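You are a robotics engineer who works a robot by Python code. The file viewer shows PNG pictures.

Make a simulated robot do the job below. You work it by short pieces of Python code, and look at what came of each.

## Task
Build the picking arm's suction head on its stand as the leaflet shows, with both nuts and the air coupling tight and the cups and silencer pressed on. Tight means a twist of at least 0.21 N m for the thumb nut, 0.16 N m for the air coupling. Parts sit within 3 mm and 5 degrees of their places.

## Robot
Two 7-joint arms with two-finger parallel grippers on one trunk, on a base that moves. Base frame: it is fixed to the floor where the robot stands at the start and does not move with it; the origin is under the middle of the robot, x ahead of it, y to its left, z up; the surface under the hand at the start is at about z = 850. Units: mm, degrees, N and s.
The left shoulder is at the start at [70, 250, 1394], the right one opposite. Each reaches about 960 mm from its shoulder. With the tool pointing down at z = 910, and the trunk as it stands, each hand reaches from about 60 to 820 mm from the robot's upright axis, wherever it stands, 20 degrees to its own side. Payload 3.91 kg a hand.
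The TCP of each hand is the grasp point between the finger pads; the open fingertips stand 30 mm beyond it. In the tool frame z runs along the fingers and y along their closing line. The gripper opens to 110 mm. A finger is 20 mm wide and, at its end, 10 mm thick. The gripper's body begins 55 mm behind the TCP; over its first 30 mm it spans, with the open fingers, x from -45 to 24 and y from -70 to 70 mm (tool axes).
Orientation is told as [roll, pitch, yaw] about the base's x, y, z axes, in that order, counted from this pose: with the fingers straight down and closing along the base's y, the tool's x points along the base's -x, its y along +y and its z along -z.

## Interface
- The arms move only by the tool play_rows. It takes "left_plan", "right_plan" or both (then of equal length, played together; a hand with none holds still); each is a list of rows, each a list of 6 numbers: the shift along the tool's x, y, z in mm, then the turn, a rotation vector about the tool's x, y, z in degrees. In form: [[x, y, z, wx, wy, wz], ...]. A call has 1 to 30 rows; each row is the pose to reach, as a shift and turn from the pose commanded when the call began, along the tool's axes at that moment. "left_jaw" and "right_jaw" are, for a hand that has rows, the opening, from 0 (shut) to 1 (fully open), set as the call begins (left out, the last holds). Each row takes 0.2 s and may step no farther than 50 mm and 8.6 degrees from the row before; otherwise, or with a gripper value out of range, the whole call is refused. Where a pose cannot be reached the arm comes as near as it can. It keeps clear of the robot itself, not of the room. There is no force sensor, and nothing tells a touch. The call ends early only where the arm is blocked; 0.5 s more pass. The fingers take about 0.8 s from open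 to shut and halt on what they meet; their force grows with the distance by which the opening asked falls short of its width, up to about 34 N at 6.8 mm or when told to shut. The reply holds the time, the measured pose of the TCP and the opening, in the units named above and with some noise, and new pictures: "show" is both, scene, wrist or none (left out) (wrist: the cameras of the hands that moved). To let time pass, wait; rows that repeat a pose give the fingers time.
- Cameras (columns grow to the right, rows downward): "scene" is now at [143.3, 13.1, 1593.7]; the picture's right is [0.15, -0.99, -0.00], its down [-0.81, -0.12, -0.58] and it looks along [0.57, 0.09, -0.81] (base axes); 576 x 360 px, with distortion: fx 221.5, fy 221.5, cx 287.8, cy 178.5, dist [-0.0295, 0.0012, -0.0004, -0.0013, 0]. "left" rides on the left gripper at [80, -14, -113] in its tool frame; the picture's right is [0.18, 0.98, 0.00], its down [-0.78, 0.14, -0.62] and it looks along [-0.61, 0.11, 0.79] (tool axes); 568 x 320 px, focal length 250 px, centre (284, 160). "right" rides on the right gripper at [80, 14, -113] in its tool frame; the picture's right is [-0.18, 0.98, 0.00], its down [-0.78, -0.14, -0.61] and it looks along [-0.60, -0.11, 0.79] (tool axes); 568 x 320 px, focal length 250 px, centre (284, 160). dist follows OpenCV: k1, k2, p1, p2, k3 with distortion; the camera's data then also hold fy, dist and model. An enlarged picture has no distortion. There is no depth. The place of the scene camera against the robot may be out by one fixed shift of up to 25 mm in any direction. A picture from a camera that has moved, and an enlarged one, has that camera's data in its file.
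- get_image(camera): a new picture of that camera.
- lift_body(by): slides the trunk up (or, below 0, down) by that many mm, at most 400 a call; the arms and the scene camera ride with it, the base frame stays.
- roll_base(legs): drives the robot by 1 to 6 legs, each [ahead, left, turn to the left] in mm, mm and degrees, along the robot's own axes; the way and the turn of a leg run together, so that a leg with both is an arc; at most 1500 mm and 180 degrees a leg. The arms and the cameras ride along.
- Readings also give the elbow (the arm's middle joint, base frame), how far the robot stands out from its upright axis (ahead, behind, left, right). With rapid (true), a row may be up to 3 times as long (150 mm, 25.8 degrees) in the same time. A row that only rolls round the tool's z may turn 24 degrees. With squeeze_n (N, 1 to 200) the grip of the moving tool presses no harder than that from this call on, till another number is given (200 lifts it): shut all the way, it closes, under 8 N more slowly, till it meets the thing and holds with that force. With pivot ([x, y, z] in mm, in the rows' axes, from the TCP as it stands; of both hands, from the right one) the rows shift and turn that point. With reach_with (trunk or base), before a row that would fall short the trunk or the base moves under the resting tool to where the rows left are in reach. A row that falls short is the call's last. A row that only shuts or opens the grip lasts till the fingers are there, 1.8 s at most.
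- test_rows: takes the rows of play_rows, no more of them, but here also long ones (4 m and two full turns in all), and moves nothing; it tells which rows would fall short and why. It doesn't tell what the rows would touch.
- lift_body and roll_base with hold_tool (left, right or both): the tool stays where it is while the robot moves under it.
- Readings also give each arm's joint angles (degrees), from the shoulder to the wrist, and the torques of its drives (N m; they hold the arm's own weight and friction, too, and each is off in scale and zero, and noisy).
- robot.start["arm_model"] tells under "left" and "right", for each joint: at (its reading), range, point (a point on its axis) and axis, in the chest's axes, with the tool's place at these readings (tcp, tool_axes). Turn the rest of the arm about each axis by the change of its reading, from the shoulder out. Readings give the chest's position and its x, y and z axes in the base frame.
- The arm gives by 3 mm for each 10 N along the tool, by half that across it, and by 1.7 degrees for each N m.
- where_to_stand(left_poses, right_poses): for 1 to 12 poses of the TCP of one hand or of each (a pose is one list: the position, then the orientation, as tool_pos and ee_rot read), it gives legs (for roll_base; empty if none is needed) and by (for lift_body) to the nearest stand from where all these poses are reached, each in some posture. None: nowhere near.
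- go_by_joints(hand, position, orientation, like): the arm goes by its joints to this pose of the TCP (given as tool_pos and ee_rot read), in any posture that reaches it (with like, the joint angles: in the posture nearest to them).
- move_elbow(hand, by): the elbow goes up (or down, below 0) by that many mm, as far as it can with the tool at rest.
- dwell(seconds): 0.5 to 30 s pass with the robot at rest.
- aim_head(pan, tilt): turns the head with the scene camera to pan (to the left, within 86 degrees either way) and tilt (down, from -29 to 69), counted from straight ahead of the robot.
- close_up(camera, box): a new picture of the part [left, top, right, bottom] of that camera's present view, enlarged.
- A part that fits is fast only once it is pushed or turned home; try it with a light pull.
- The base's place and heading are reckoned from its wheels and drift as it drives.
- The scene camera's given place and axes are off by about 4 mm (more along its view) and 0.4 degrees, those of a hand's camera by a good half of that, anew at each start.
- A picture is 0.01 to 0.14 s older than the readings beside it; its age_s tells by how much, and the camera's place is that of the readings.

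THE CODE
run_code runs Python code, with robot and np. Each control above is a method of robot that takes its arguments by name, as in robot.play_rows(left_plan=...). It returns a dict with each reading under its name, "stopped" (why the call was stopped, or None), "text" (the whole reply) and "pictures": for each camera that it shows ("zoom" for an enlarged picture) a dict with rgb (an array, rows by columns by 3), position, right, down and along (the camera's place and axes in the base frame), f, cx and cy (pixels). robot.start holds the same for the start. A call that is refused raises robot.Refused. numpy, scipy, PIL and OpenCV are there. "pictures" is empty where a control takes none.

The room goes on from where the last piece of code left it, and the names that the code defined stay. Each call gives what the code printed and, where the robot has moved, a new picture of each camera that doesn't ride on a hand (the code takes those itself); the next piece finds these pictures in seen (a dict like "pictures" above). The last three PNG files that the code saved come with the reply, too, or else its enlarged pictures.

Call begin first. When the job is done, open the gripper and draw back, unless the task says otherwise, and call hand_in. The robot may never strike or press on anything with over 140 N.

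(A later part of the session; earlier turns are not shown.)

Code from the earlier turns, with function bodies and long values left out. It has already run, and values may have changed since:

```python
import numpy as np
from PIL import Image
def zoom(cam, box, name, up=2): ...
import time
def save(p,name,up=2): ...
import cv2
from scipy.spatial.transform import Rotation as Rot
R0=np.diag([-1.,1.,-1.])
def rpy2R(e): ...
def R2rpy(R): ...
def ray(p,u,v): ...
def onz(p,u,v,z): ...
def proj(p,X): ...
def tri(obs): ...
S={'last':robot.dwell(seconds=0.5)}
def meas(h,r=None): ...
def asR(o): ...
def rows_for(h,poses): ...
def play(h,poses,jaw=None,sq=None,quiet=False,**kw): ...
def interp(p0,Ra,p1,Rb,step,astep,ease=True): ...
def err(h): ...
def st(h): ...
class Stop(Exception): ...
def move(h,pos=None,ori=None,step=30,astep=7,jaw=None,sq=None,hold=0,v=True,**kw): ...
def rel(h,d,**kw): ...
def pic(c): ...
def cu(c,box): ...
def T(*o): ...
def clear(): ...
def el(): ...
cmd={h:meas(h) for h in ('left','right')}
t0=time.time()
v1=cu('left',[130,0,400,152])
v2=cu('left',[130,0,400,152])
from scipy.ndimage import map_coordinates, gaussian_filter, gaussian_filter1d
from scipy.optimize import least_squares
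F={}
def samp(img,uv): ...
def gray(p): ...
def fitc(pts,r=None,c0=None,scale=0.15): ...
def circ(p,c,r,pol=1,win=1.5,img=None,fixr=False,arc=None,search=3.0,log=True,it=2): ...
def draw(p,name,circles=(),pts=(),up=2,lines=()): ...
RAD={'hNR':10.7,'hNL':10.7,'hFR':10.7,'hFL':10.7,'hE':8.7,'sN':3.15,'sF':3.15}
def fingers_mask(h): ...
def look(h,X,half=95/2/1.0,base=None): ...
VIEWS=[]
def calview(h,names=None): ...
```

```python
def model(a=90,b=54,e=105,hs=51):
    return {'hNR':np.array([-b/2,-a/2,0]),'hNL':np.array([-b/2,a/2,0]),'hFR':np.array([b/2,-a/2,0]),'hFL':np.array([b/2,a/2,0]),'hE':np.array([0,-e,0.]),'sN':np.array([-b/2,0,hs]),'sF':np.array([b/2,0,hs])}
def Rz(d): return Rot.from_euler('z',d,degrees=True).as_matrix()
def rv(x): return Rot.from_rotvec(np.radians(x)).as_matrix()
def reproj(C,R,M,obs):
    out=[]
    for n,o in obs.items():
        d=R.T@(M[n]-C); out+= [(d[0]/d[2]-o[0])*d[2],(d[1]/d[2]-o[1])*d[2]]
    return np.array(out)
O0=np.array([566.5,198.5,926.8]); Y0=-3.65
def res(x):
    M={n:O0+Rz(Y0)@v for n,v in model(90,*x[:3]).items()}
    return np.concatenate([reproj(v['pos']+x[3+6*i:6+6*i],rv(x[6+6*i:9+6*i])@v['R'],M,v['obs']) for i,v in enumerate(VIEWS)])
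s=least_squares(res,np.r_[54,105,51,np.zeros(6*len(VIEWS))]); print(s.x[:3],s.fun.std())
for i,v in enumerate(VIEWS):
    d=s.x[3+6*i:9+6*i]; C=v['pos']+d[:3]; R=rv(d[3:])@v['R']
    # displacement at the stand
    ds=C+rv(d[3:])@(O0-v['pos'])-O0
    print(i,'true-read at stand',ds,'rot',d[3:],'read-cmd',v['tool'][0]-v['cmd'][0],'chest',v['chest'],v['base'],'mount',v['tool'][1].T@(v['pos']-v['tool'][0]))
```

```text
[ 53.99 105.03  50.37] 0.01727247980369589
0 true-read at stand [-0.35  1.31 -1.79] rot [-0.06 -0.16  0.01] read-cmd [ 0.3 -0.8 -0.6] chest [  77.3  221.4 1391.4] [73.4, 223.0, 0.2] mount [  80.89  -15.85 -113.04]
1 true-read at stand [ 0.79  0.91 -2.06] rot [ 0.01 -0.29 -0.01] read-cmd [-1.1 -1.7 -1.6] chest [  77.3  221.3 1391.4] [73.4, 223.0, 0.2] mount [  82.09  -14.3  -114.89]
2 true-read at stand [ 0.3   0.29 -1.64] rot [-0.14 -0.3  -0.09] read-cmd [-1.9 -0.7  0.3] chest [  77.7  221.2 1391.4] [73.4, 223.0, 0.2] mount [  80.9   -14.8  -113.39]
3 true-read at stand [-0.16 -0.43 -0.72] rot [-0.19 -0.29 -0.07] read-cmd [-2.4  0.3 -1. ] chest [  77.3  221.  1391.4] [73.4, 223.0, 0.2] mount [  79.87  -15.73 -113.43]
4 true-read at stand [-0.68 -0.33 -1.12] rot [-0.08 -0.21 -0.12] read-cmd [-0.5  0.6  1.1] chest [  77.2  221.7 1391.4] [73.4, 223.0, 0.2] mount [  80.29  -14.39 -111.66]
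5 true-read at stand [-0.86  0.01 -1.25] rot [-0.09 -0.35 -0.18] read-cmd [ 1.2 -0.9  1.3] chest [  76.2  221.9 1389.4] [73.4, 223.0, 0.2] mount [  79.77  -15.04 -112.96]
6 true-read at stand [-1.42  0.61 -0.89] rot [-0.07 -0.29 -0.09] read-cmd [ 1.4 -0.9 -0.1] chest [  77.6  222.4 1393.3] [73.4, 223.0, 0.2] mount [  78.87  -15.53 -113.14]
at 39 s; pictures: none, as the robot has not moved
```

```python
MS=model(90,54,105,50.4)
def pnp(v,M):
    s=least_squares(lambda d:reproj(v['pos']+d[:3],rv(d[3:])@v['R'],M,v['obs']),np.zeros(6))
    return v['pos']+s.x[:3],rv(s.x[3:])@v['R'],s.fun.std()
MW={n:O0+Rz(Y0)@v for n,v in MS.items()}
Rm0=VIEWS[2]['cmd'][1].T@VIEWS[2]['R']
for i,v in enumerate(VIEWS):
    C,R,e=pnp(v,MW); v['C']=C; v['Rt']=R
    Rt=R@Rm0.T; tcp=C-Rt@np.array([80,-14,-113.])
    print(i,'tcp-cmd',tcp-v['cmd'][0],Rot.from_matrix(Rt@v['cmd'][1].T).as_rotvec(degrees=True),'tcp-read',tcp-v['tool'][0],Rot.from_matrix(Rt@v['tool'][1].T).as_rotvec(degrees=True),round(e,3))
```

```text
0 tcp-cmd [-0.91 -1.25 -1.72] [ 0.02 -0.14 -0.17] tcp-read [-1.21 -0.45 -1.12] [-0.07 -0.34 -0.02] 0.016
1 tcp-cmd [-2.37 -1.48 -1.28] [-0.02 -0.52 -0.07] tcp-read [-1.27  0.22  0.32] [-0.22 -0.42  0.17] 0.043
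2 tcp-cmd [-2.76 -0.66 -0.81] [-0.13 -0.29 -0.09] tcp-read [-0.86  0.04 -1.11] [-0.03 -0.49 -0.09] 0.012
3 tcp-cmd [-2.6 -0.9 -1.2] [-0.13 -0.2  -0.14] tcp-read [-0.2 -1.2 -0.2] [ 0.07 -0.5  -0.04] 0.014
4 tcp-cmd [-1.44  0.2  -1.  ] [-0.15 -0.21 -0.1 ] tcp-read [-0.94 -0.4  -2.1 ] [-0.05 -0.51 -0.1 ] 0.009
5 tcp-cmd [ 0.14 -1.34  0.12] [-0.13 -0.24 -0.13] tcp-read [-1.06 -0.44 -1.18] [-0.03 -0.54 -0.03] 0.008
6 tcp-cmd [ 0.6  -1.3  -0.64] [-0.16 -0.22 -0.13] tcp-read [-0.8  -0.4  -0.54] [ 0.03 -0.52 -0.03] 0.012
at 39 s; pictures: none, as the robot has not moved
```

```python
def quickview(h,names=('hNR','hNL','hFR','hFL','hE','sN','sF'),box=(140,0,400,146),M=None):
    M=M or MW
    z=cu(h,box); obs={}
    for n in names:
        o=circ(z,M[n],RAD[n],pol=-1 if n[0]=='s' else 1,search=4)
        if o and o['n']>0.8 and abs(o['r']-RAD[n])<0.5:
            uv=proj(z,o['c']); obs[n]=((uv[0]-z['cx'])/z['f'],(uv[1]-z['cy'])/z['f'],o['r'])
    v=dict(obs=obs,pos=z['position'],R=np.stack([z['right'],z['down'],z['along']],1))
    C,R,e=pnp(v,M); Rt=R@Rm0.T; tcp=C-Rt@np.array([80,-14,-113.])
    return tcp,Rt,e,len(obs),z
def rep(tag):
    tcp,Rt,e,n,z=quickview('left'); print(tag,'cmd',cmd['left'][0],'true',tcp,'true-cmd',tcp-cmd['left'][0],Rot.from_matrix(Rt@cmd['left'][1].T).as_rotvec(degrees=True),'read',S['last']['left_tool_pos'],round(e,3),n); return z
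move('left',[540,200,1080],[0,0,0],step=25,v=False); rep('arr')
S['last']=robot.dwell(seconds=2); rep('dwell')
for d in ([.5,0,0],)*4+([-.5,0,0],)*6+([0,.5,0],)*4+([0,-.5,0],)*4:
    rel('left',d,v=False); z=rep(str(d))
save(z,'a.png',1)
```

```text
arr cmd [ 540.  200. 1080.] true [ 539.24  198.29 1079.29] true-cmd [-0.76 -1.71 -0.71] [-0.1  -0.32 -0.14] read [541.1, 199.6, 1079.7] 0.058 7
dwell cmd [ 540.  200. 1080.] true [ 539.29  198.09 1079.61] true-cmd [-0.71 -1.91 -0.39] [-0.12 -0.38 -0.13] read [541.3, 199.3, 1080.0] 0.053 7
[0.5, 0, 0] cmd [ 540.5  200.  1080. ] true [ 539.31  198.11 1079.61] true-cmd [-1.19 -1.89 -0.39] [-0.12 -0.38 -0.13] read [541.3, 199.3, 1080.0] 0.051 7
[0.5, 0, 0] cmd [ 541.  200. 1080.] true [ 539.51  198.05 1078.71] true-cmd [-1.49 -1.95 -1.29] [-0.09 -0.39 -0.13] read [541.5, 199.3, 1079.2] 0.051 7
[0.5, 0, 0] cmd [ 541.5  200.  1080. ] true [ 539.68  199.04 1078.82] true-cmd [-1.82 -0.96 -1.18] [-0.09 -0.37 -0.12] read [541.2, 198.3, 1078.8] 0.055 7
[0.5, 0, 0] cmd [ 542.  200. 1080.] true [ 540.93  199.22 1078.99] true-cmd [-1.07 -0.78 -1.01] [-0.11 -0.33 -0.14] read [543.9, 199.0, 1079.9] 0.054 7
[-0.5, 0, 0] cmd [ 541.5  200.  1080. ] true [ 540.03  199.1  1079.25] true-cmd [-1.47 -0.9  -0.75] [-0.12 -0.39 -0.12] read [541.9, 200.7, 1078.9] 0.055 7
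[-0.5, 0, 0] cmd [ 541.  200. 1080.] true [ 539.1   199.05 1079.37] true-cmd [-1.9  -0.95 -0.63] [-0.09 -0.39 -0.13] read [539.7, 199.0, 1079.8] 0.048 7
[-0.5, 0, 0] cmd [ 540.5  200.  1080. ] true [ 538.47  198.97 1079.7 ] true-cmd [-2.03 -1.03 -0.3 ] [-0.1  -0.4  -0.12] read [541.4, 200.2, 1079.1] 0.059 7
[-0.5, 0, 0] cmd [ 540.  200. 1080.] true [ 538.5   199.12 1079.61] true-cmd [-1.5  -0.88 -0.39] [-0.13 -0.38 -0.13] read [541.4, 200.3, 1079.0] 0.06 7
[-0.5, 0, 0] cmd [ 539.5  200.  1080. ] true [ 537.65  199.14 1079.81] true-cmd [-1.85 -0.86 -0.19] [-0.13 -0.4  -0.13] read [538.8, 200.0, 1080.7] 0.056 7
[-0.5, 0, 0] cmd [ 539.  200. 1080.] true [ 536.83  198.15 1078.93] true-cmd [-2.17 -1.85 -1.07] [-0.11 -0.35 -0.14] read [537.6, 198.4, 1079.0] 0.053 7
[0, 0.5, 0] cmd [ 539.   200.5 1080. ] true [ 537.05  199.11 1078.91] true-cmd [-1.95 -1.39 -1.09] [-0.12 -0.36 -0.13] read [539.2, 199.3, 1078.9] 0.057 7
[0, 0.5, 0] cmd [ 539.  201. 1080.] true [ 537.03  199.12 1079.02] true-cmd [-1.97 -1.88 -0.98] [-0.13 -0.35 -0.14] read [539.2, 199.3, 1079.0] 0.059 7
[0, 0.5, 0] cmd [ 539.   201.5 1080. ] true [ 537.16  200.09 1079.09] true-cmd [-1.84 -1.41 -0.91] [-0.13 -0.38 -0.14] read [537.8, 199.8, 1079.2] 0.056 7
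[0, 0.5, 0] cmd [ 539.  202. 1080.] true [ 537.18  200.04 1079.26] true-cmd [-1.82 -1.96 -0.74] [-0.12 -0.37 -0.14] read [537.8, 199.8, 1079.3] 0.06 7
[0, -0.5, 0] cmd [ 539.   201.5 1080. ] true [ 537.27  200.1  1079.4 ] true-cmd [-1.73 -1.4  -0.6 ] [-0.12 -0.39 -0.13] read [537.9, 199.9, 1079.5] 0.055 7
[0, -0.5, 0] cmd [ 539.  201. 1080.] true [ 537.34  200.13 1079.4 ] true-cmd [-1.66 -0.87 -0.6 ] [-0.13 -0.37 -0.14] read [538.0, 199.9, 1079.4] 0.054 7
[0, -0.5, 0] cmd [ 539.   200.5 1080. ] true [ 537.42  199.14 1079.47] true-cmd [-1.58 -1.36 -0.53] [-0.12 -0.36 -0.14] read [538.5, 199.6, 1078.6] 0.057 7
[0, -0.5, 0] cmd [ 539.  200. 1080.] true [ 537.5   199.12 1079.52] true-cmd [-1.5  -0.88 -0.48] [-0.12 -0.37 -0.13] read [538.5, 199.6, 1078.6] 0.057 7
at 49 s; pictures: scene, a.png
```

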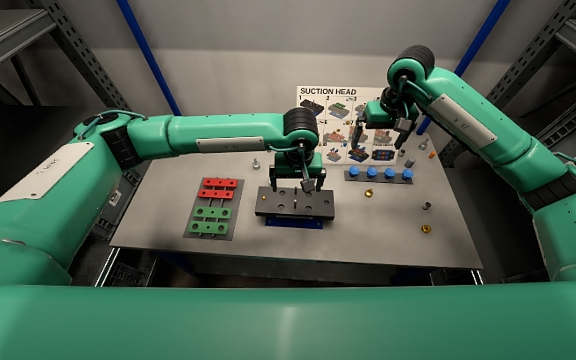

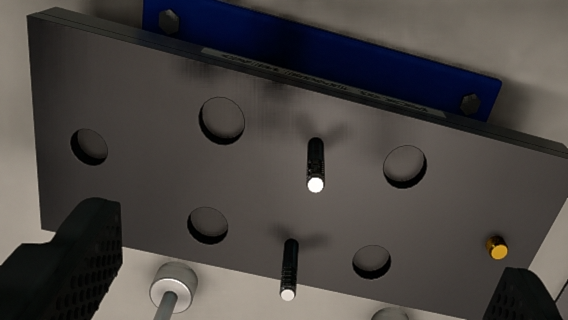

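```python
F.update({n:MW[n].copy() for n in MW})
move('left',[566,198,1085],[0,0,0],step=25,v=False); calview('left')
for yw in (-35,-70,-35,30,60,90,120,150,180,120,60,0):
    move('left',None,[0,0,yw],astep=8,hold=1); calview('left')
el()
save(pic('left'),'a.png',1)
```

```text
7 ['hNR', 'hNL', 'hFR', 'hFL', 'hE', 'sF']
left t 50.9 pos [565.1, 197.9, 1084.0] rot [0.2, 0.1, -35.2] w 110.0 err [-0.9 -0.1 -1. ] [ 0.22 -0.03 -0.2 ] q [74.8, 15.8, -90.4, 101.9, -105.5, 88.8, -129.0]
8 ['hNR', 'hNL', 'hFR', 'hFL', 'hE', 'sN', 'sF']
left t 52.3 pos [565.0, 197.9, 1084.4] rot [-0.2, 0.2, -70.1] w 110.0 err [-1.  -0.1 -0.6] [ 0.12  0.26 -0.1 ] q [76.7, 15.8, -92.4, 101.9, -103.7, 86.9, -163.6]
9 ['hNR', 'hFR', 'hFL', 'hE', 'sN', 'sF']
left t 53.8 pos [567.3, 198.4, 1083.6] rot [-0.3, 0.1, -34.8] w 110.0 err [ 1.3  0.4 -1.4] [-0.19  0.25  0.2 ] q [74.5, 16.0, -90.0, 101.9, -105.4, 88.7, -129.0]
10 ['hNR', 'hNL', 'hFR', 'hFL', 'hE', 'sN', 'sF']
left t 56.2 pos [566.5, 197.2, 1085.1] rot [0.3, 0.0, 30.3] w 110.0 err [ 0.5 -0.8  0.1] [0.26 0.15 0.3 ] q [69.7, 15.5, -84.3, 101.8, -109.2, 94.2, -65.3]
11 ['hNL', 'hFR', 'hFL', 'sN', 'sF']
left t 57.7 pos [566.0, 197.0, 1084.9] rot [0.1, -0.1, 60.0] w 110.0 err [ 0.  -1.  -0.1] [0.14 0.04 0.  ] q [67.2, 15.3, -81.5, 102.0, -111.2, 96.4, -36.4]
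12 ['hNL', 'hFR', 'hFL', 'sN', 'sF']
left t 58.8 pos [566.0, 197.1, 1084.7] rot [0.3, -0.2, 90.1] w 110.0 err [ 0.  -0.9 -0.3] [0.2 0.3 0.1] q [63.9, 14.7, -77.9, 101.9, -114.1, 99.6, -7.8]
13 ['hNR', 'hNL', 'hFL', 'sN', 'sF']
left t 59.9 pos [566.0, 196.9, 1084.7] rot [0.2, 0.0, 120.1] w 110.0 err [ 0.  -1.1 -0.3] [-0.1   0.17  0.1 ] q [62.9, 14.5, -76.8, 101.9, -115.0, 100.3, 21.9]
14 ['hNR', 'hNL', 'hFL', 'sN', 'sF']
left t 61.2 pos [566.6, 197.6, 1084.6] rot [-0.1, 0.0, 150.3] w 110.0 err [ 0.6 -0.4 -0.4] [ 0.09 -0.05  0.3 ] q [62.7, 14.5, -76.5, 102.0, -115.3, 100.7, 51.9]
15 ['hNR', 'hNL', 'hFR', 'hFL', 'hE', 'sN', 'sF']
left t 62.3 pos [565.6, 196.3, 1083.9] rot [-0.2, -0.1, -180.0] w 110.0 err [-0.4 -1.7 -1.1] [ 0.2  0.1 -0. ] q [62.0, 14.3, -75.9, 101.7, -115.7, 101.3, 81.3]
16 ['hNR', 'hNL', 'hFR', 'hFL', 'hE', 'sN', 'sF']
left t 64.5 pos [566.8, 196.6, 1085.4] rot [0.1, -0.2, 120.1] w 110.0 err [ 0.8 -1.4  0.4] [0.12 0.19 0.1 ] q [68.3, 15.5, -82.9, 101.9, -110.4, 95.0, 24.0]
17 ['hNR', 'hNL', 'hFL', 'sN', 'sF']
left t 66.5 pos [564.4, 198.8, 1085.3] rot [-0.2, -0.2, 59.8] w 110.0 err [-1.6  0.8  0.3] [ 0.07 -0.27 -0.2 ] q [73.4, 16.0, -88.8, 102.2, -106.7, 90.0, -34.3]
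18 ['hNL', 'hFR', 'hFL', 'sN', 'sF']
left t 68.5 pos [566.4, 197.7, 1085.8] rot [-0.1, 0.0, -0.2] w 110.0 err [ 0.4 -0.3  0.8] [-0.1  0.  -0.2] q [77.7, 15.9, -93.4, 102.0, -103.2, 85.7, -93.6]
19 ['hNR', 'hNL', 'hFR', 'hFL', 'hE', 'sF']
elbows [520.2, 565.1, 1307.4] [398.2, -289.0, 1238.4] clear (244, 83) chest [75.8, 223.2, 1393.0]
at 68 s; pictures: scene, a.png
```

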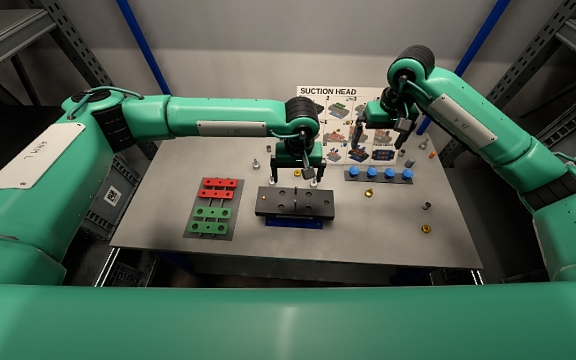

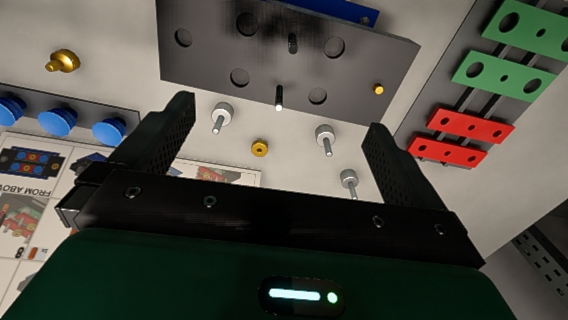

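```python
for P,o in (([500,198,1060],[0,-22,0]),([540,150,1070],[22,0,0]),([540,250,1070],[-22,0,0]),([640,198,1070],[0,25,0]),([550,198,1085],[0,0,0])):
    move('left',P,o,step=25,hold=1); calview('left')
MOUNT={}; GIVEN={}
def fitmount(h,views,nom):
    for v in views: v['C'],v['Rt'],v['e']=pnp(v,MW)
    views=[v for v in views if v['e']<0.05 and len(v['obs'])>=5]
    Rm=views[0]['tool'][1].T@views[0]['R']
    def parts(x):
        Rw=rv(x[3:6]); out=[]
        for v in views:
            C=O0+x[:3]+Rw@(v['C']-O0); R=Rw@v['Rt']
            Rt=R@(rv(x[9:12])@Rm).T; tcp=C-Rt@(nom+x[6:9])
            # given camera = true tool * given mount
            Cg=tcp+Rt@(nom+x[12:15]); Rg=Rt@rv(x[15:18])@Rm
            out.append(np.r_[(tcp-v['tool'][0])/0.7,Rot.from_matrix(Rt@v['tool'][1].T).as_rotvec(degrees=True)/0.12,(tcp-v['cmd'][0])/1.2,Rot.from_matrix(Rt@v['cmd'][1].T).as_rotvec(degrees=True)/0.2,(Cg-v['pos'])/0.7,Rot.from_matrix(Rg@v['R'].T).as_rotvec(degrees=True)/0.1])
        return np.array(out)
    s=least_squares(lambda x:parts(x).ravel(),np.zeros(18)); x=s.x
    sd=np.sqrt(np.diag(np.linalg.inv(s.jac.T@s.jac)))
    print(len(views),'stand',x[:6],'\nmount',nom+x[6:9],x[9:12],'\ngiven',nom+x[12:15],x[15:18],'\nsd',sd)
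    print('rms',parts(x).std(0)*np.repeat([.7,.12,1.2,.2,.7,.1],3),'\nmean',parts(x).mean(0)*np.repeat([.7,.12,1.2,.2,.7,.1],3))
    MOUNT[h]=(nom+x[6:9],rv(x[9:12])@Rm); GIVEN[h]=(nom+x[12:15],rv(x[15:18])@Rm)
    return x,parts(x)
xl,rr=fitmount('left',VIEWS,np.array([80,-14,-113.]))
print(rr[:,6:12]*np.repeat([1.2,.2],3))
```

```text
left t 69.8 pos [501.1, 197.2, 1059.7] rot [0.2, -21.7, 0.2] w 110.0 err [ 1.1 -0.8 -0.3] [0.19 0.3  0.27] q [76.5, 13.5, -103.9, 118.8, -130.6, 89.2, -70.1]
20 ['hNR', 'hNL', 'hFR', 'hFL', 'hE', 'sN']
left t 71.5 pos [541.1, 150.3, 1070.3] rot [22.0, 0.1, 0.1] w 110.0 err [1.1 0.3 0.3] [-0.   0.1  0.1] q [80.2, -1.9, -101.3, 88.9, -99.0, 100.9, -87.3]
21 ['hNR', 'hNL', 'hFR', 'hFL', 'hE', 'sN', 'sF']
left t 73.5 pos [539.9, 249.0, 1070.1] rot [-22.1, -0.1, -0.1] w 110.0 err [-0.1 -1.   0.1] [-0.1 -0.1 -0.1] q [69.9, 34.2, -90.5, 115.1, -106.8, 64.6, -99.7]
22 ['hNR', 'hNL', 'hFR', 'hFL', 'hE', 'sN', 'sF']
left t 75.2 pos [640.3, 197.7, 1068.0] rot [-0.1, 25.0, -0.1] w 110.0 err [ 0.3 -0.3 -2. ] [-0.09  0.   -0.06] q [76.4, 8.2, -91.8, 69.6, -79.7, 93.7, -118.7]
23 ['hNR', 'hNL', 'hFR', 'hFL', 'hE', 'sN', 'sF']
left t 76.7 pos [552.2, 196.4, 1083.6] rot [-0.1, 0.2, -0.1] w 110.0 err [ 2.2 -1.6 -1.4] [-0.1  0.2 -0.1] q [81.2, 15.6, -98.0, 104.1, -100.9, 81.9, -90.4]
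24 ['hNR', 'hNL', 'hFR', 'hFL', 'hE', 'sN', 'sF']
25 stand [ 2.94  0.16  2.14 -0.03 -0.02  0.  ] 
mount [  78.96  -13.95 -113.86] [ 0.11 -0.23  0.04] 
given [  80.15  -14.77 -113.61] [ 0.01  0.03 -0.04] 
sd [0.13 0.13 0.5  0.02 0.02 0.07 0.15 0.17 0.51 0.02 0.02 0.07 0.19 0.19 0.19 0.03 0.03 0.03]
rms [0.46 0.44 0.58 0.07 0.08 0.07 0.93 0.57 0.52 0.12 0.13 0.13 0.77 0.48 0.59 0.05 0.06 0.06] 
mean [-0.12  0.06  0.09  0.   -0.04  0.   -0.08 -0.6  -0.14  0.02  0.1  -0.01  0.15  0.15 -0.04 -0.   -0.   -0.  ]
[[-0.29 -0.71 -0.03  0.13  0.24 -0.15]
 [-1.58 -0.97 -0.12  0.08 -0.13 -0.02]
 [-1.72 -0.16 -0.07 -0.05  0.1  -0.01]
 [-1.56 -0.4  -0.47 -0.04  0.19 -0.06]
 [-0.39  0.69 -0.24 -0.06  0.18 -0.02]
 [ 1.19 -0.84  0.87 -0.04  0.15 -0.05]
 [ 1.62 -0.77  0.11 -0.08  0.17 -0.05]
 [-0.19 -2.16  1.09 -0.04  0.26 -0.05]
 [-0.57 -0.72 -0.68  0.21 -0.04 -0.19]
 [-0.6  -0.73 -0.35  0.06  0.31 -0.08]
 [ 0.48  0.01 -0.77 -0.19  0.19  0.25]
 [ 0.03 -0.69  0.42  0.28  0.11  0.29]
 [-0.3  -0.87  0.04  0.06  0.13 -0.03]
 [-0.43 -0.91 -0.1   0.16  0.15 -0.05]
 [-0.5  -1.2  -0.01 -0.04  0.08  0.1 ]
 [ 0.13 -0.48 -0.23  0.05 -0.1   0.21]
 [-0.15 -1.13 -0.57  0.22  0.17 -0.  ]
 [-0.21 -0.42 -0.26 -0.02  0.07  0.11]
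 [-0.87  0.1  -0.17  0.02 -0.14 -0.16]
 [ 0.44 -0.66  0.83 -0.11  0.03 -0.15]
 [ 1.28 -0.69 -0.44  0.17  0.29  0.14]
 [ 0.66  0.28  0.03  0.02  0.06  0.09]
 [-0.21 -0.39 -0.54 -0.16 -0.18 -0.14]
 [-0.44  0.03 -1.33 -0.05 -0.02 -0.1 ]
 [ 2.14 -1.3  -0.6  -0.13  0.15 -0.06]]
at 77 s; pictures: scene, 319_zoom.png, 320_zoom.png, 321_zoom.png
```

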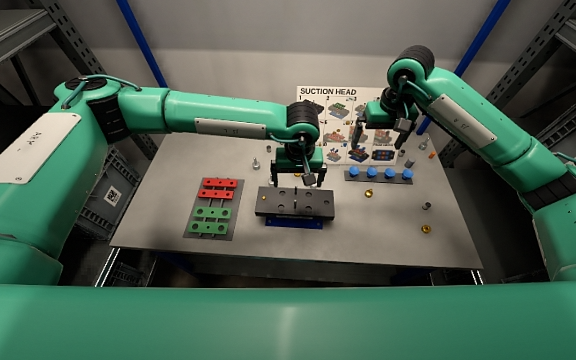

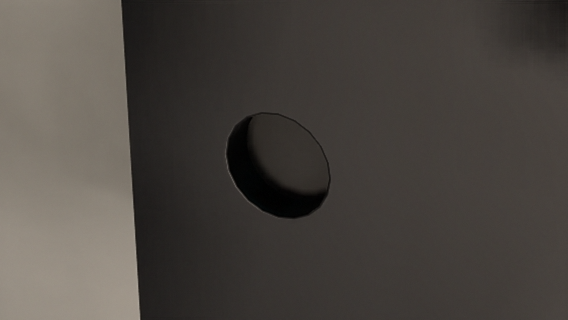

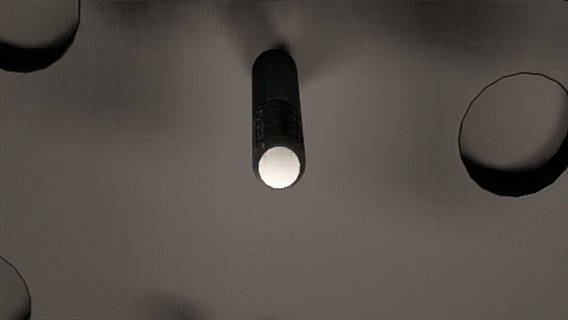

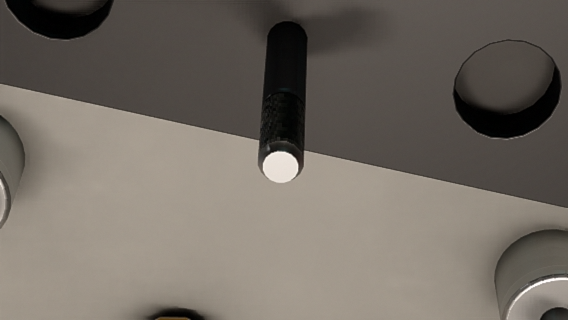

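```python
O0=O0+xl[:3]; Y0=Y0+xl[5]
MW={n:O0+Rz(Y0)@v for n,v in MS.items()}; F.update({n:MW[n].copy() for n in MW}); print(O0,Y0)
def worst_clear(h,p,R):
    r=S['last']; A=np.array(r['chest axes']); sgn=1 if h=='left' else -1
    sh=np.array(r['chest position'])+A.T@np.array([64.7,250*sgn,0.6])
    w=np.array(p)-190*R[:,2]; d=np.linalg.norm(w-sh); u=(w-sh)/d
    a=(400.4**2-370.5**2+d*d)/(2*d); rad=np.sqrt(max(400.4**2-a*a,0)); c=sh+a*u
    n=np.array([0.092,1,0]) if h=='left' else np.array([-0.095,-1,0]); lim=944 if h=='left' else 421
    return lim-(c@n+rad*np.linalg.norm(n-u*(n@u)))-80, d
def go(h,pos=None,ori=None,step=30,minclear=15,**kw):
    p0,Ra=cmd[h]; p1=p0 if pos is None else np.array(pos,float); Rb=Ra if ori is None else asR(ori)
    w=[worst_clear(h,p,R) for p,R in interp(p0,Ra,p1,Rb,20,5)]
    c=min(x[0] for x in w); d=max(x[1] for x in w)
    if c<minclear: raise Stop(f'elbow clearance {c:.0f}')
    if d>752: raise Stop(f'reach {d:.0f}')
    return move(h,p1,Rb,step=step,**kw)
print(worst_clear('left',[570,460,1100],R0),worst_clear('left',[516,510,900],R0),worst_clear('right',*cmd['right']),worst_clear('right',[510,-265,900],R0))
go('left',[570,440,1100],[0,0,0]); el()
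go('right',[570,150,1130],[0,0,0]); go('right',[550,198,1085]); el()
nL=len(VIEWS)
calview('right')
save(pic('right'),'a.png'); save(pic('left'),'b.png')
```

```text
[569.44 198.66 928.94] -3.6453140077564594
(np.float64(47.361759787708934), np.float64(440.8123528373434)) (np.float64(41.44502029180012), np.float64(483.1916374835087)) (np.float64(59.63110890428226), np.float64(483.43109727470943)) (np.float64(-41.89286600768014), np.float64(531.1834919893449))
left t 79.0 pos [571.0, 438.5, 1098.8] rot [-0.2, 0.3, -0.1] w 110.0 err [ 1.  -1.5 -1.2] [-0.2  0.3 -0.1] q [85.2, 49.5, -100.5, 116.5, -99.1, 78.6, -112.2]
elbows [412.8, 768.0, 1363.2] [399.2, -293.5, 1238.4] clear (51, 78) chest [76.6, 224.1, 1393.1]
right t 81.3 pos [568.3, 151.1, 1131.6] rot [-0.1, 0.0, 0.4] w 110.2 err [-1.7  1.1  1.6] [-0.1 -0.   0.4] q [68.8, 29.7, -76.1, 112.3, -106.2, 99.6, -101.1]
right t 82.5 pos [549.9, 199.5, 1084.6] rot [-0.2, 0.0, 0.3] w 110.2 err [-0.1  1.5 -0.4] [-0.2 -0.   0.3] q [65.4, 23.4, -80.4, 109.9, -111.7, 97.0, -96.7]
elbows [415.1, 764.6, 1368.1] [484.6, -164.2, 1240.2] clear (54, 216) chest [76.1, 225.7, 1392.6]
25 ['hNR', 'hNL', 'hFR', 'hFL', 'hE', 'sN', 'sF']
at 82 s; pictures: scene, a.png, b.png
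```

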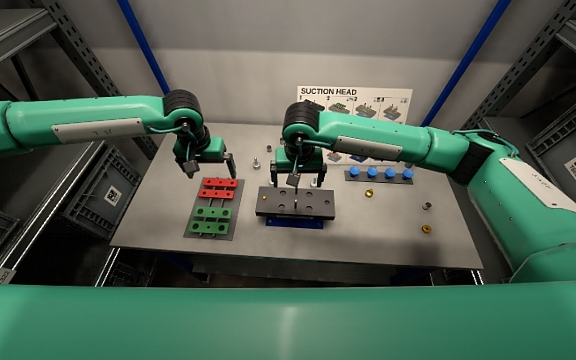

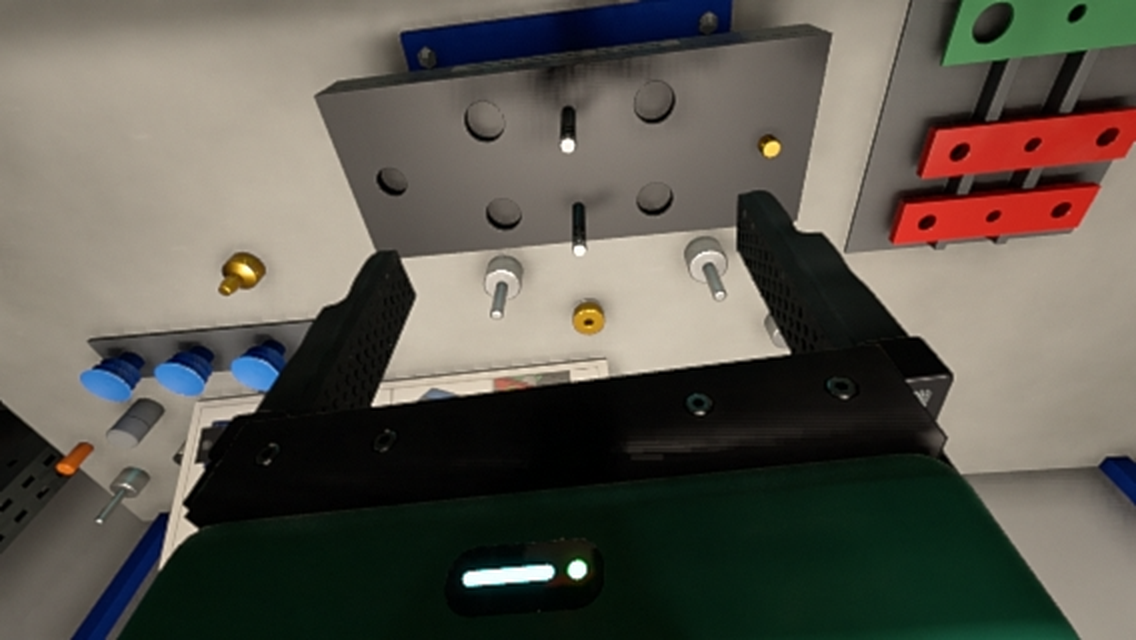

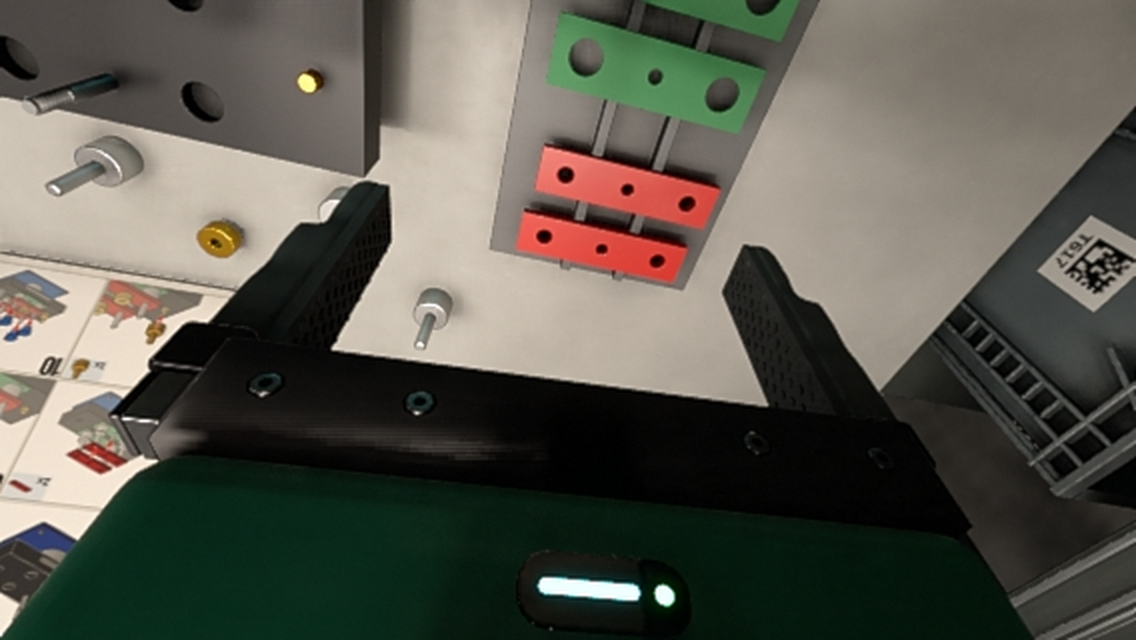

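```python
go('right',[569,180,1085],v=False); calview('right')
for yw in (35,70,35,-30,-60,-90,-120,-150,-180,-120,-60,0):
    go('right',None,[0,0,yw],astep=8,hold=1,v=False); calview('right')
for P,o in (([500,180,1060],[0,-22,0]),([540,230,1070],[-22,0,0]),([540,150,1070],[15,0,0]),([640,180,1070],[0,25,0]),([580,180,1070],[0,12,0]),([550,160,1085],[0,0,0]),([530,180,1060],[0,0,0])):
    go('right',P,o,step=25,hold=1,v=False); calview('right')
xr,rr=fitmount('right',VIEWS[nL:],np.array([80,14,-113.]))
el(); save(pic('right'),'a.png',1)
```

```text
26 ['hNR', 'hNL', 'hFR', 'hFL', 'hE', 'sF']
27 ['hNR', 'hNL', 'hFR', 'hFL', 'hE', 'sN', 'sF']
28 ['hNR', 'hNL', 'hFR', 'hFL', 'sN', 'sF']
29 ['hNR', 'hNL', 'hFR', 'hFL', 'hE', 'sN', 'sF']
30 ['hNR', 'hFR', 'hFL', 'hE', 'sN', 'sF']
31 ['hNR', 'hFR', 'hE', 'sN', 'sF']
32 ['hNR', 'hFR', 'hE', 'sN', 'sF']
33 ['hNR', 'hNL', 'hFR', 'hE', 'sN', 'sF']
34 ['hNR', 'hNL', 'hFR', 'hE', 'sN', 'sF']
35 ['hNR', 'hNL', 'hFR', 'hFL', 'hE', 'sF']
36 ['hNR', 'hNL', 'hFR', 'hE', 'sN', 'sF']
37 ['hNR', 'hFR', 'hE', 'sN', 'sF']
38 ['hNR', 'hNL', 'hFR', 'hFL', 'hE', 'sF']
39 ['hNR', 'hNL', 'hFR', 'hFL', 'hE', 'sN']
40 ['hNR', 'hNL', 'hFR', 'hFL', 'hE', 'sN', 'sF']
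41 ['hNR', 'hNL', 'hFR', 'hFL', 'hE', 'sN', 'sF']
42 ['hNR', 'hNL', 'hFR', 'hFL', 'hE', 'sF']
43 ['hNR', 'hNL', 'hFR', 'hFL', 'hE', 'sF']
44 ['hNR', 'hNL', 'hFR', 'hFL', 'hE', 'sN', 'sF']
45 ['hNR', 'hNL', 'hFR', 'hFL', 'hE', 'sN', 'sF']
20 stand [-0.15 -0.09 -1.43  0.01 -0.02  0.08] 
mount [  82.54   15.89 -116.32] [ 0.15 -0.02 -0.29] 
given [  80.24   14.56 -111.68] [ 0.01  0.09 -0.11] 
sd [0.14 0.14 0.62 0.02 0.02 0.08 0.16 0.2  0.63 0.02 0.02 0.08 0.21 0.21 0.21 0.03 0.03 0.03]
rms [0.44 0.49 0.55 0.05 0.05 0.07 0.52 0.53 0.62 0.11 0.11 0.15 0.64 0.61 0.65 0.04 0.06 0.06] 
mean [ 0.01 -0.14 -0.21  0.02 -0.02 -0.01 -0.5   0.21  0.64 -0.09  0.06  0.04  0.16  0.06 -0.01  0.01 -0.01  0.  ]
elbows [413.1, 768.6, 1365.8] [497.9, -186.8, 1311.4] clear (50, 195) chest [75.9, 225.1, 1392.5]
at 112 s; pictures: scene, a.png
```

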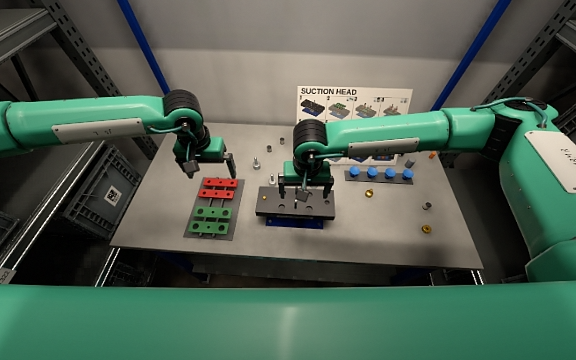

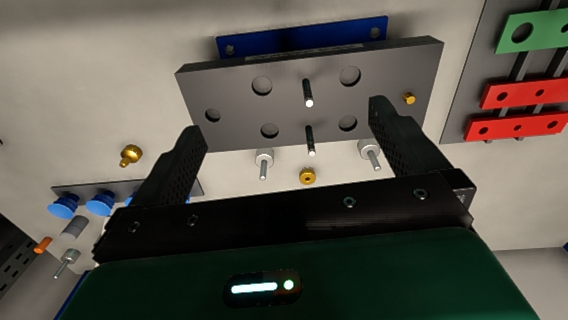

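```python
def tool_est(h,p,usecmd=True):
    pm,Rm=meas(h); g,Rg=GIVEN[h]
    Rc=np.stack([p['right'],p['down'],p['along']],1)@Rg.T
    U,_,Vt=np.linalg.svd(Rc+0.5*Rm); Rt=U@Vt
    pg=p['position']-Rt@g
    e=(pm/0.5**2+pg/0.62**2)/(1/0.5**2+1/0.62**2)
    if usecmd and np.linalg.norm(cmd[h][0]-e)<3: e=0.8*e+0.2*cmd[h][0]
    return e,Rt
def withtool(h,p,tp,Rt):
    q=dict(p); m,Rm=MOUNT[h]; R=Rt@Rm
    q.update(position=tp+Rt@m,right=R[:,0],down=R[:,1],along=R[:,2],tool=(np.array(tp),Rt),h=h); return q
def fix(h,p,tool=None):
    tp,Rt=tool or tool_est(h,p); return withtool(h,p,tp,Rt)
def intool(h,p): return withtool(h,p,np.zeros(3),np.eye(3))
def cpic(h): return fix(h,pic(h))
def clook(h,X,half=48,base=None):
    base=base or cpic(h); return withtool(h,look(h,X,half,base),*base['tool'])
def jaw(h,w,sq=None,n=1,v=True):
    r=play(h,[cmd[h]]*n,jaw=w,sq=sq)
    if v: st(h)
    return r[h+'_width']
def mosaic(ims,name,cols=2):
    H=max(i.shape[0] for i in ims); W=max(i.shape[1] for i in ims); rows=-(-len(ims)//cols)
    M=np.zeros((rows*H,cols*W,3),np.uint8)
    for k,i in enumerate(ims): M[(k//cols)*H:(k//cols)*H+i.shape[0],(k%cols)*W:(k%cols)*W+i.shape[1]]=i
    Image.fromarray(M).save(name)
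FP={}
go('left',[570,440,1100],v=False)
for h,nm in (('left','a.png'),('right','b.png')):
    ims=[]
    for w in (60,16):
        ww=jaw(h,w,v=False); b=intool(h,pic(h))
        for sg in (-1,1):
            X=np.array([0,sg*ww/2,30.]); z=clook(h,X,48,b); FP[h,w,sg]=(z,ww)
            ims.append(draw(z,None,up=1,pts=[X+[10,0,0],X-[10,0,0],X+[10,sg*10,0],X+[10,0,-30]]))
        print(h,ww)
    mosaic(ims,nm)
zoom('scene',[170,120,260,190],'c.png')
```

```text
left 59.6
left 16.2
right 59.6
right 16.4
at 117 s; pictures: scene, a.png, b.png, c.png
```

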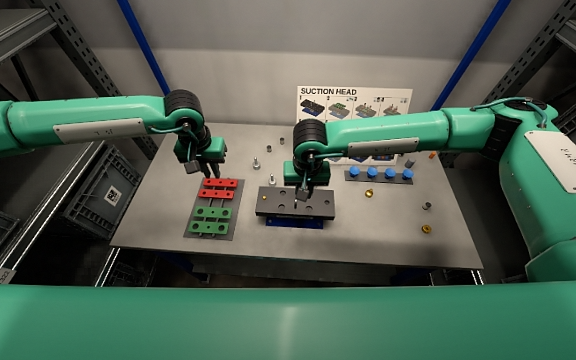

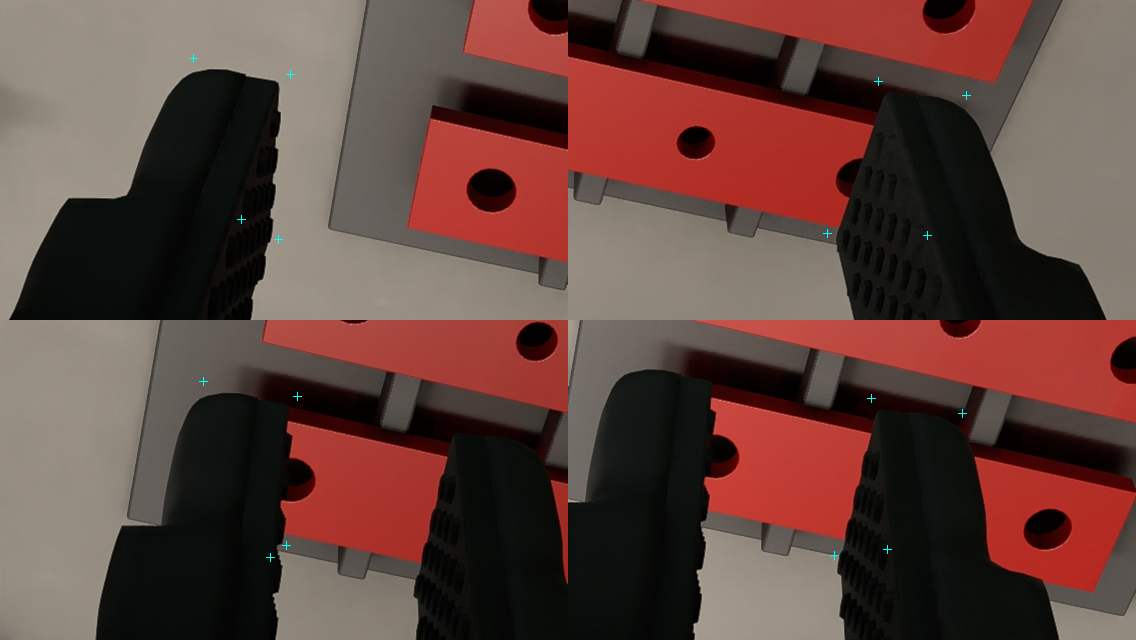

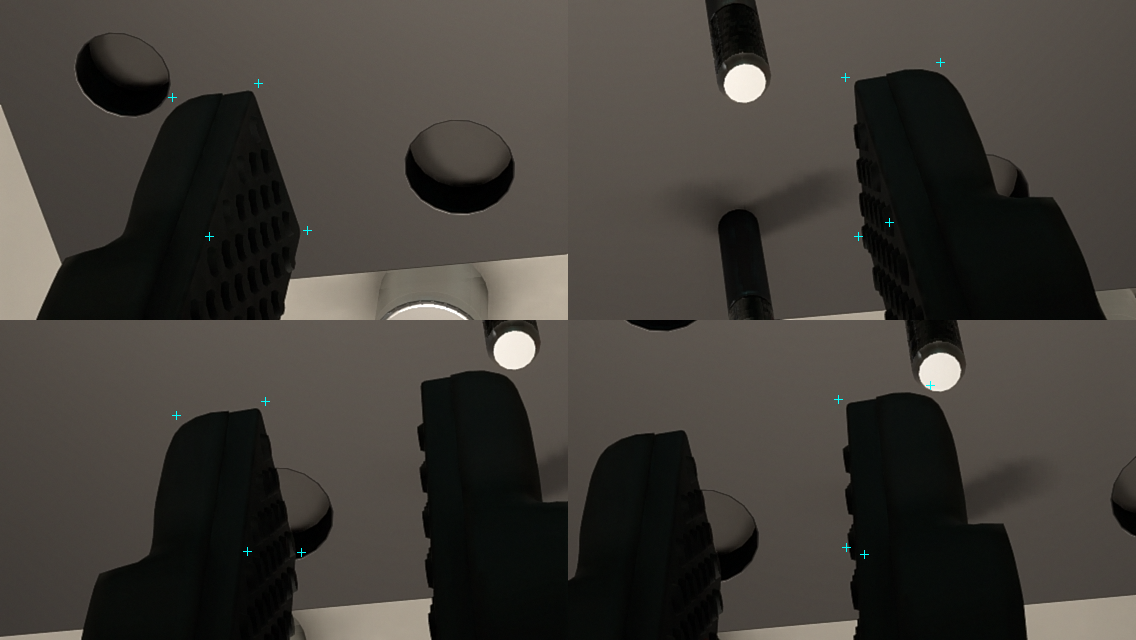

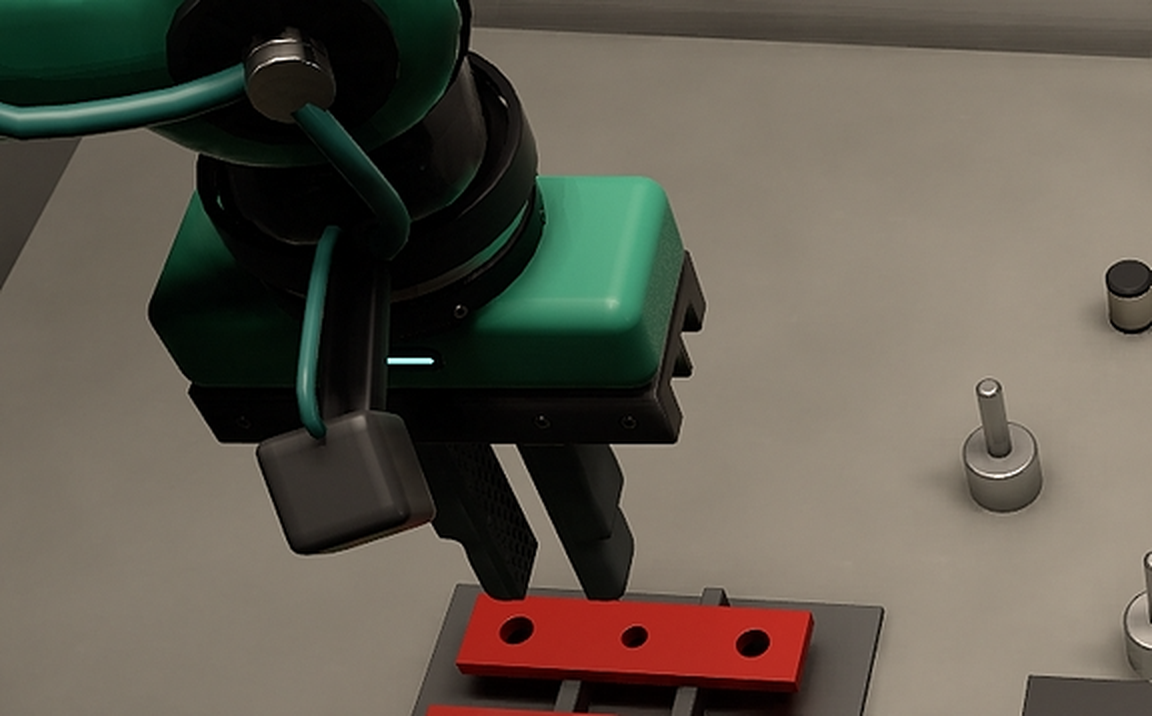

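```python
O0[2]=928.0; MW={n:O0+Rz(Y0)@v for n,v in MS.items()}; F.update({n:MW[n].copy() for n in MW})
MOUNT['left'][0][2]=-112.92; MOUNT['right'][0][2]=-116.8
go('right',[560,-10,1100],[0,0,0],jaw=110); 
go('left',[500,480,1020],[0,0,0],jaw=110); el()
b1=cpic('left'); g1=clook('left',[545,505,862],110,b1); r1=clook('left',[670,500,862],110,b1); save(g1,'a.png')
go('left',[640,480,1020],[0,20,0]); el()
b2=cpic('left'); g2=clook('left',[545,505,862],110,b2); r2=clook('left',[670,500,862],110,b2); save(g2,'b.png'); save(r2,'c.png')
```

```text
right t 119.4 pos [560.8, -11.5, 1099.4] rot [0.0, -0.1, 0.2] w 109.6 err [ 0.8 -1.5 -0.6] [ 0.  -0.1  0.2] q [82.2, 54.0, -97.4, 119.1, -101.1, 80.2, -113.6]
left t 121.5 pos [500.1, 479.3, 1019.5] rot [0.1, -0.1, 0.0] w 110.0 err [ 0.1 -0.7 -0.5] [ 0.1 -0.1  0. ] q [76.3, 57.5, -105.8, 123.6, -112.6, 71.9, -109.4]
elbows [363.6, 802.7, 1332.5] [390.6, -338.3, 1358.2] clear (21, 33) chest [75.7, 224.0, 1393.1]
left t 123.5 pos [640.9, 480.4, 1018.7] rot [-0.4, 20.2, -0.1] w 110.0 err [ 0.9  0.4 -1.3] [-0.38  0.2   0.04] q [77.6, 40.7, -100.3, 85.1, -83.7, 85.1, -136.7]
elbows [448.3, 722.7, 1323.4] [387.3, -336.2, 1356.4] clear (93, 35) chest [76.6, 224.2, 1393.7]
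at 124 s; pictures: scene, a.png, b.png, c.png
```

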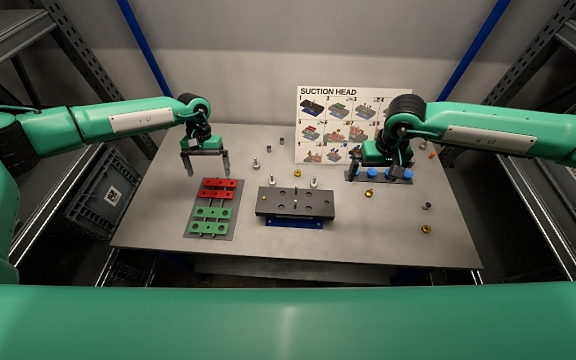

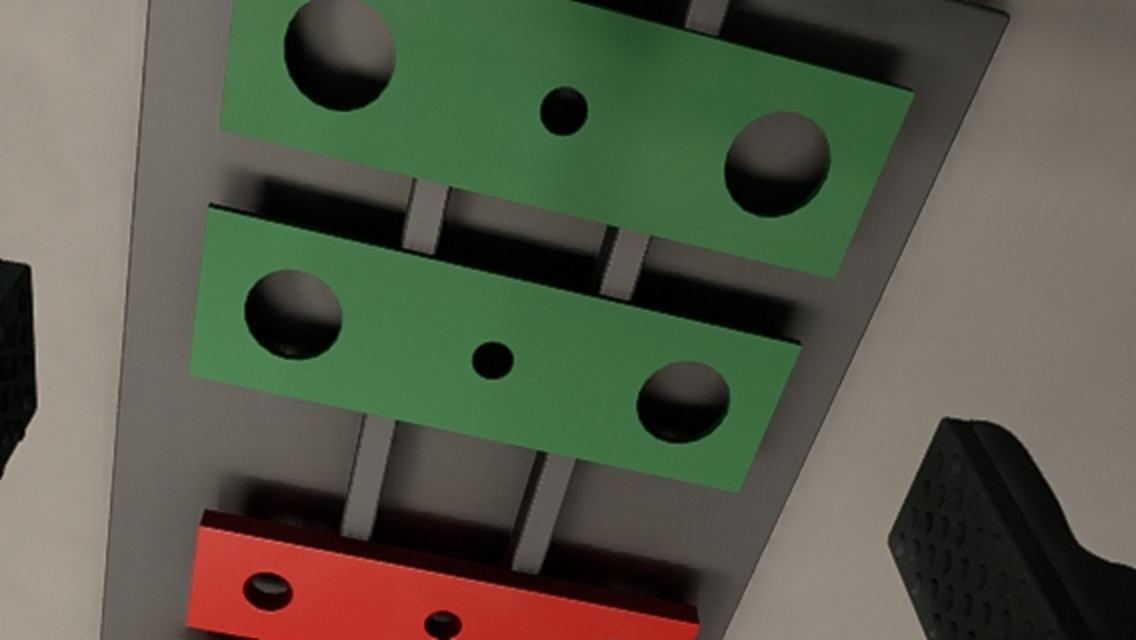

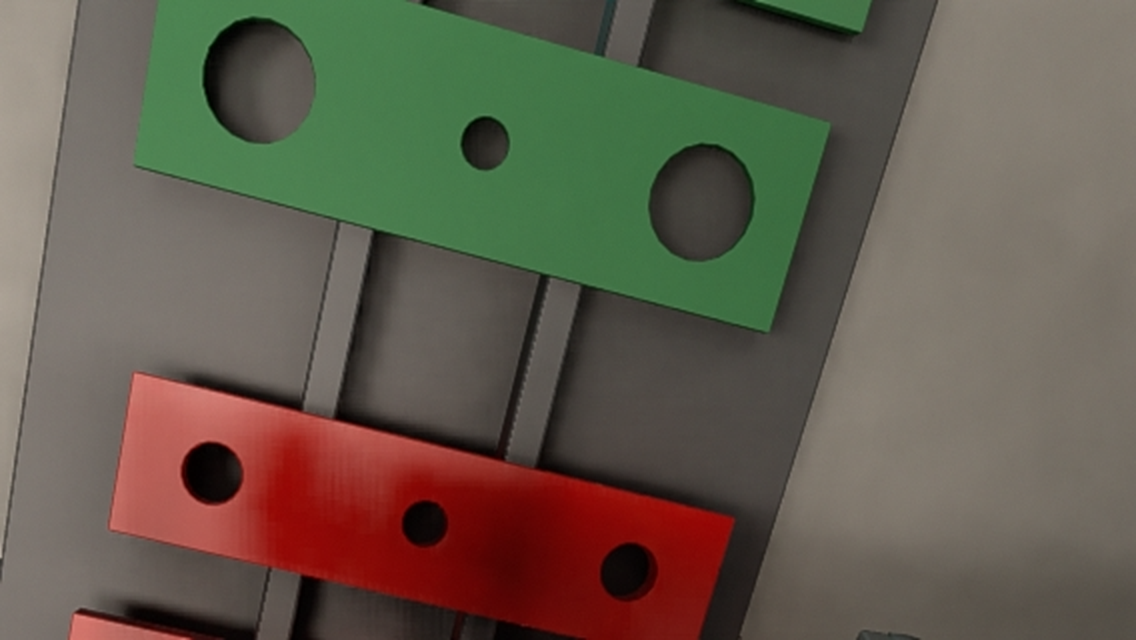

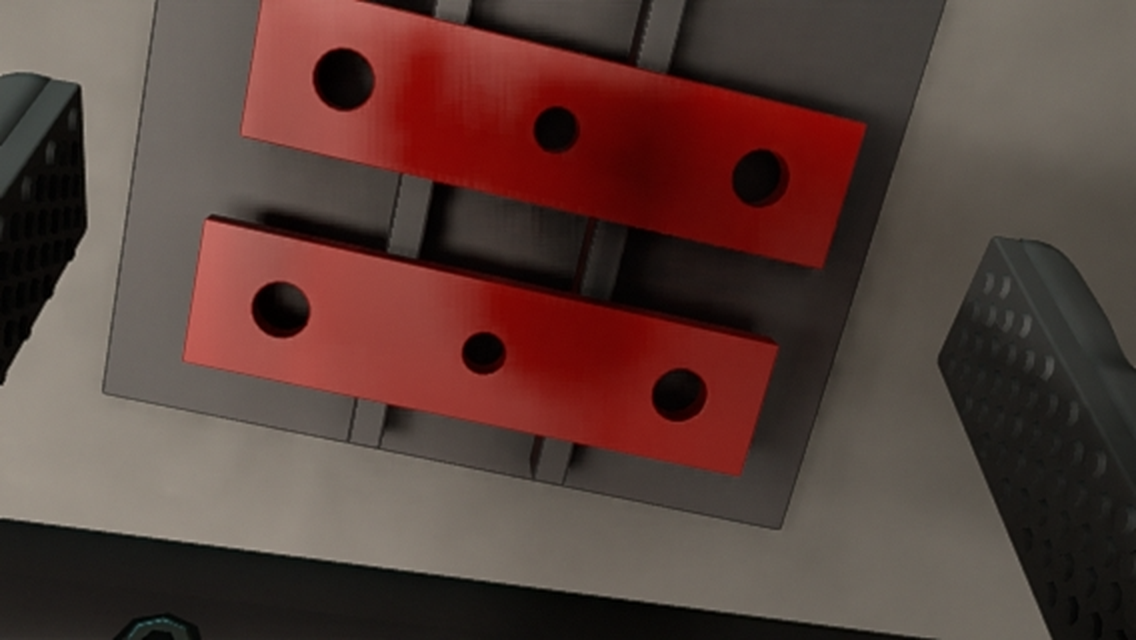

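```python
S['last']=robot.move_elbow(hand='right',by=-130); el(); print(S['last']['right_joint angles'])
for n,a,b in (('g2 c',(492,360),(485,143)),('g2 hR',(293,314),(259,80)),('g2 hL',(683,402),(701,202)),('g2 cFR',(190,375),(134,165)),('g2 cFL',(739,491),(768,332)),('g2 cNL',(801,346),(830,124)),('r1 c',(443,624),(425,524)),('r1 hR',(268,590),(212,473)),('r1 cNR',(202,526),(134,373)),('r1 cNL',(698,622),(735,518)),('g1 cFL',(835,278),(863,31))):
    X=T((g1,*a),(g2,*b)); print(n,X,proj(g1,X)*2-a)
def OZ(p,u,v,z): return onz(p,u/2,v/2,z)
print('rails',OZ(g2,338,223,861),OZ(g2,373,231,861),OZ(g2,549,277,861),OZ(g2,581,287,861))
print('rails',OZ(r2,349,440,861),OZ(r2,380,447,861),OZ(r2,538,478,861),OZ(r2,564,484,861))
save(r1,'a.png')
```

```text
elbows [446.7, 722.7, 1325.3] [360.7, -321.2, 1229.7] clear (93, 47) chest [76.9, 223.5, 1392.6]
[50.9, 49.8, -58.9, 119.1, -111.9, 100.7, -119.6]
g2 c [553.49 488.73 870.76] [-1.13 -0.13]
g2 hR [550.45 443.81 870.42] [-1.55 -0.13]
g2 hL [556.21 533.64 870.66] [-1.31 -0.23]
g2 cFR [569.37 422.   870.62] [-2.11 -0.13]
g2 cFL [577.53 553.51 870.12] [-1.35 -0.29]
g2 cNL [538.   555.78 870.58] [-1.11 -0.18]
r1 c [627.22 489.25 874.77] [-0.88 -0.13]
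r1 hR [624.24 444.13 874.75] [-1.47 -0.11]
r1 cNR [607.5  426.74 874.89] [-2.82 -0.15]
r1 cNL [615.24 553.99 874.48] [0.87 0.32]
g1 cFL [521.29 557.73 870.85] [-1.01 -0.13]
rails [571.53 462.06 861.  ] [571.77 469.39 861.  ] [574.08 507.2  861.  ] [574.83 514.28 861.  ]
rails [706.9 453.8 861. ] [707.55 461.24 861.  ] [709.74 499.71 861.  ] [710.33 506.19 861.  ]
at 125 s; pictures: scene, a.png
```

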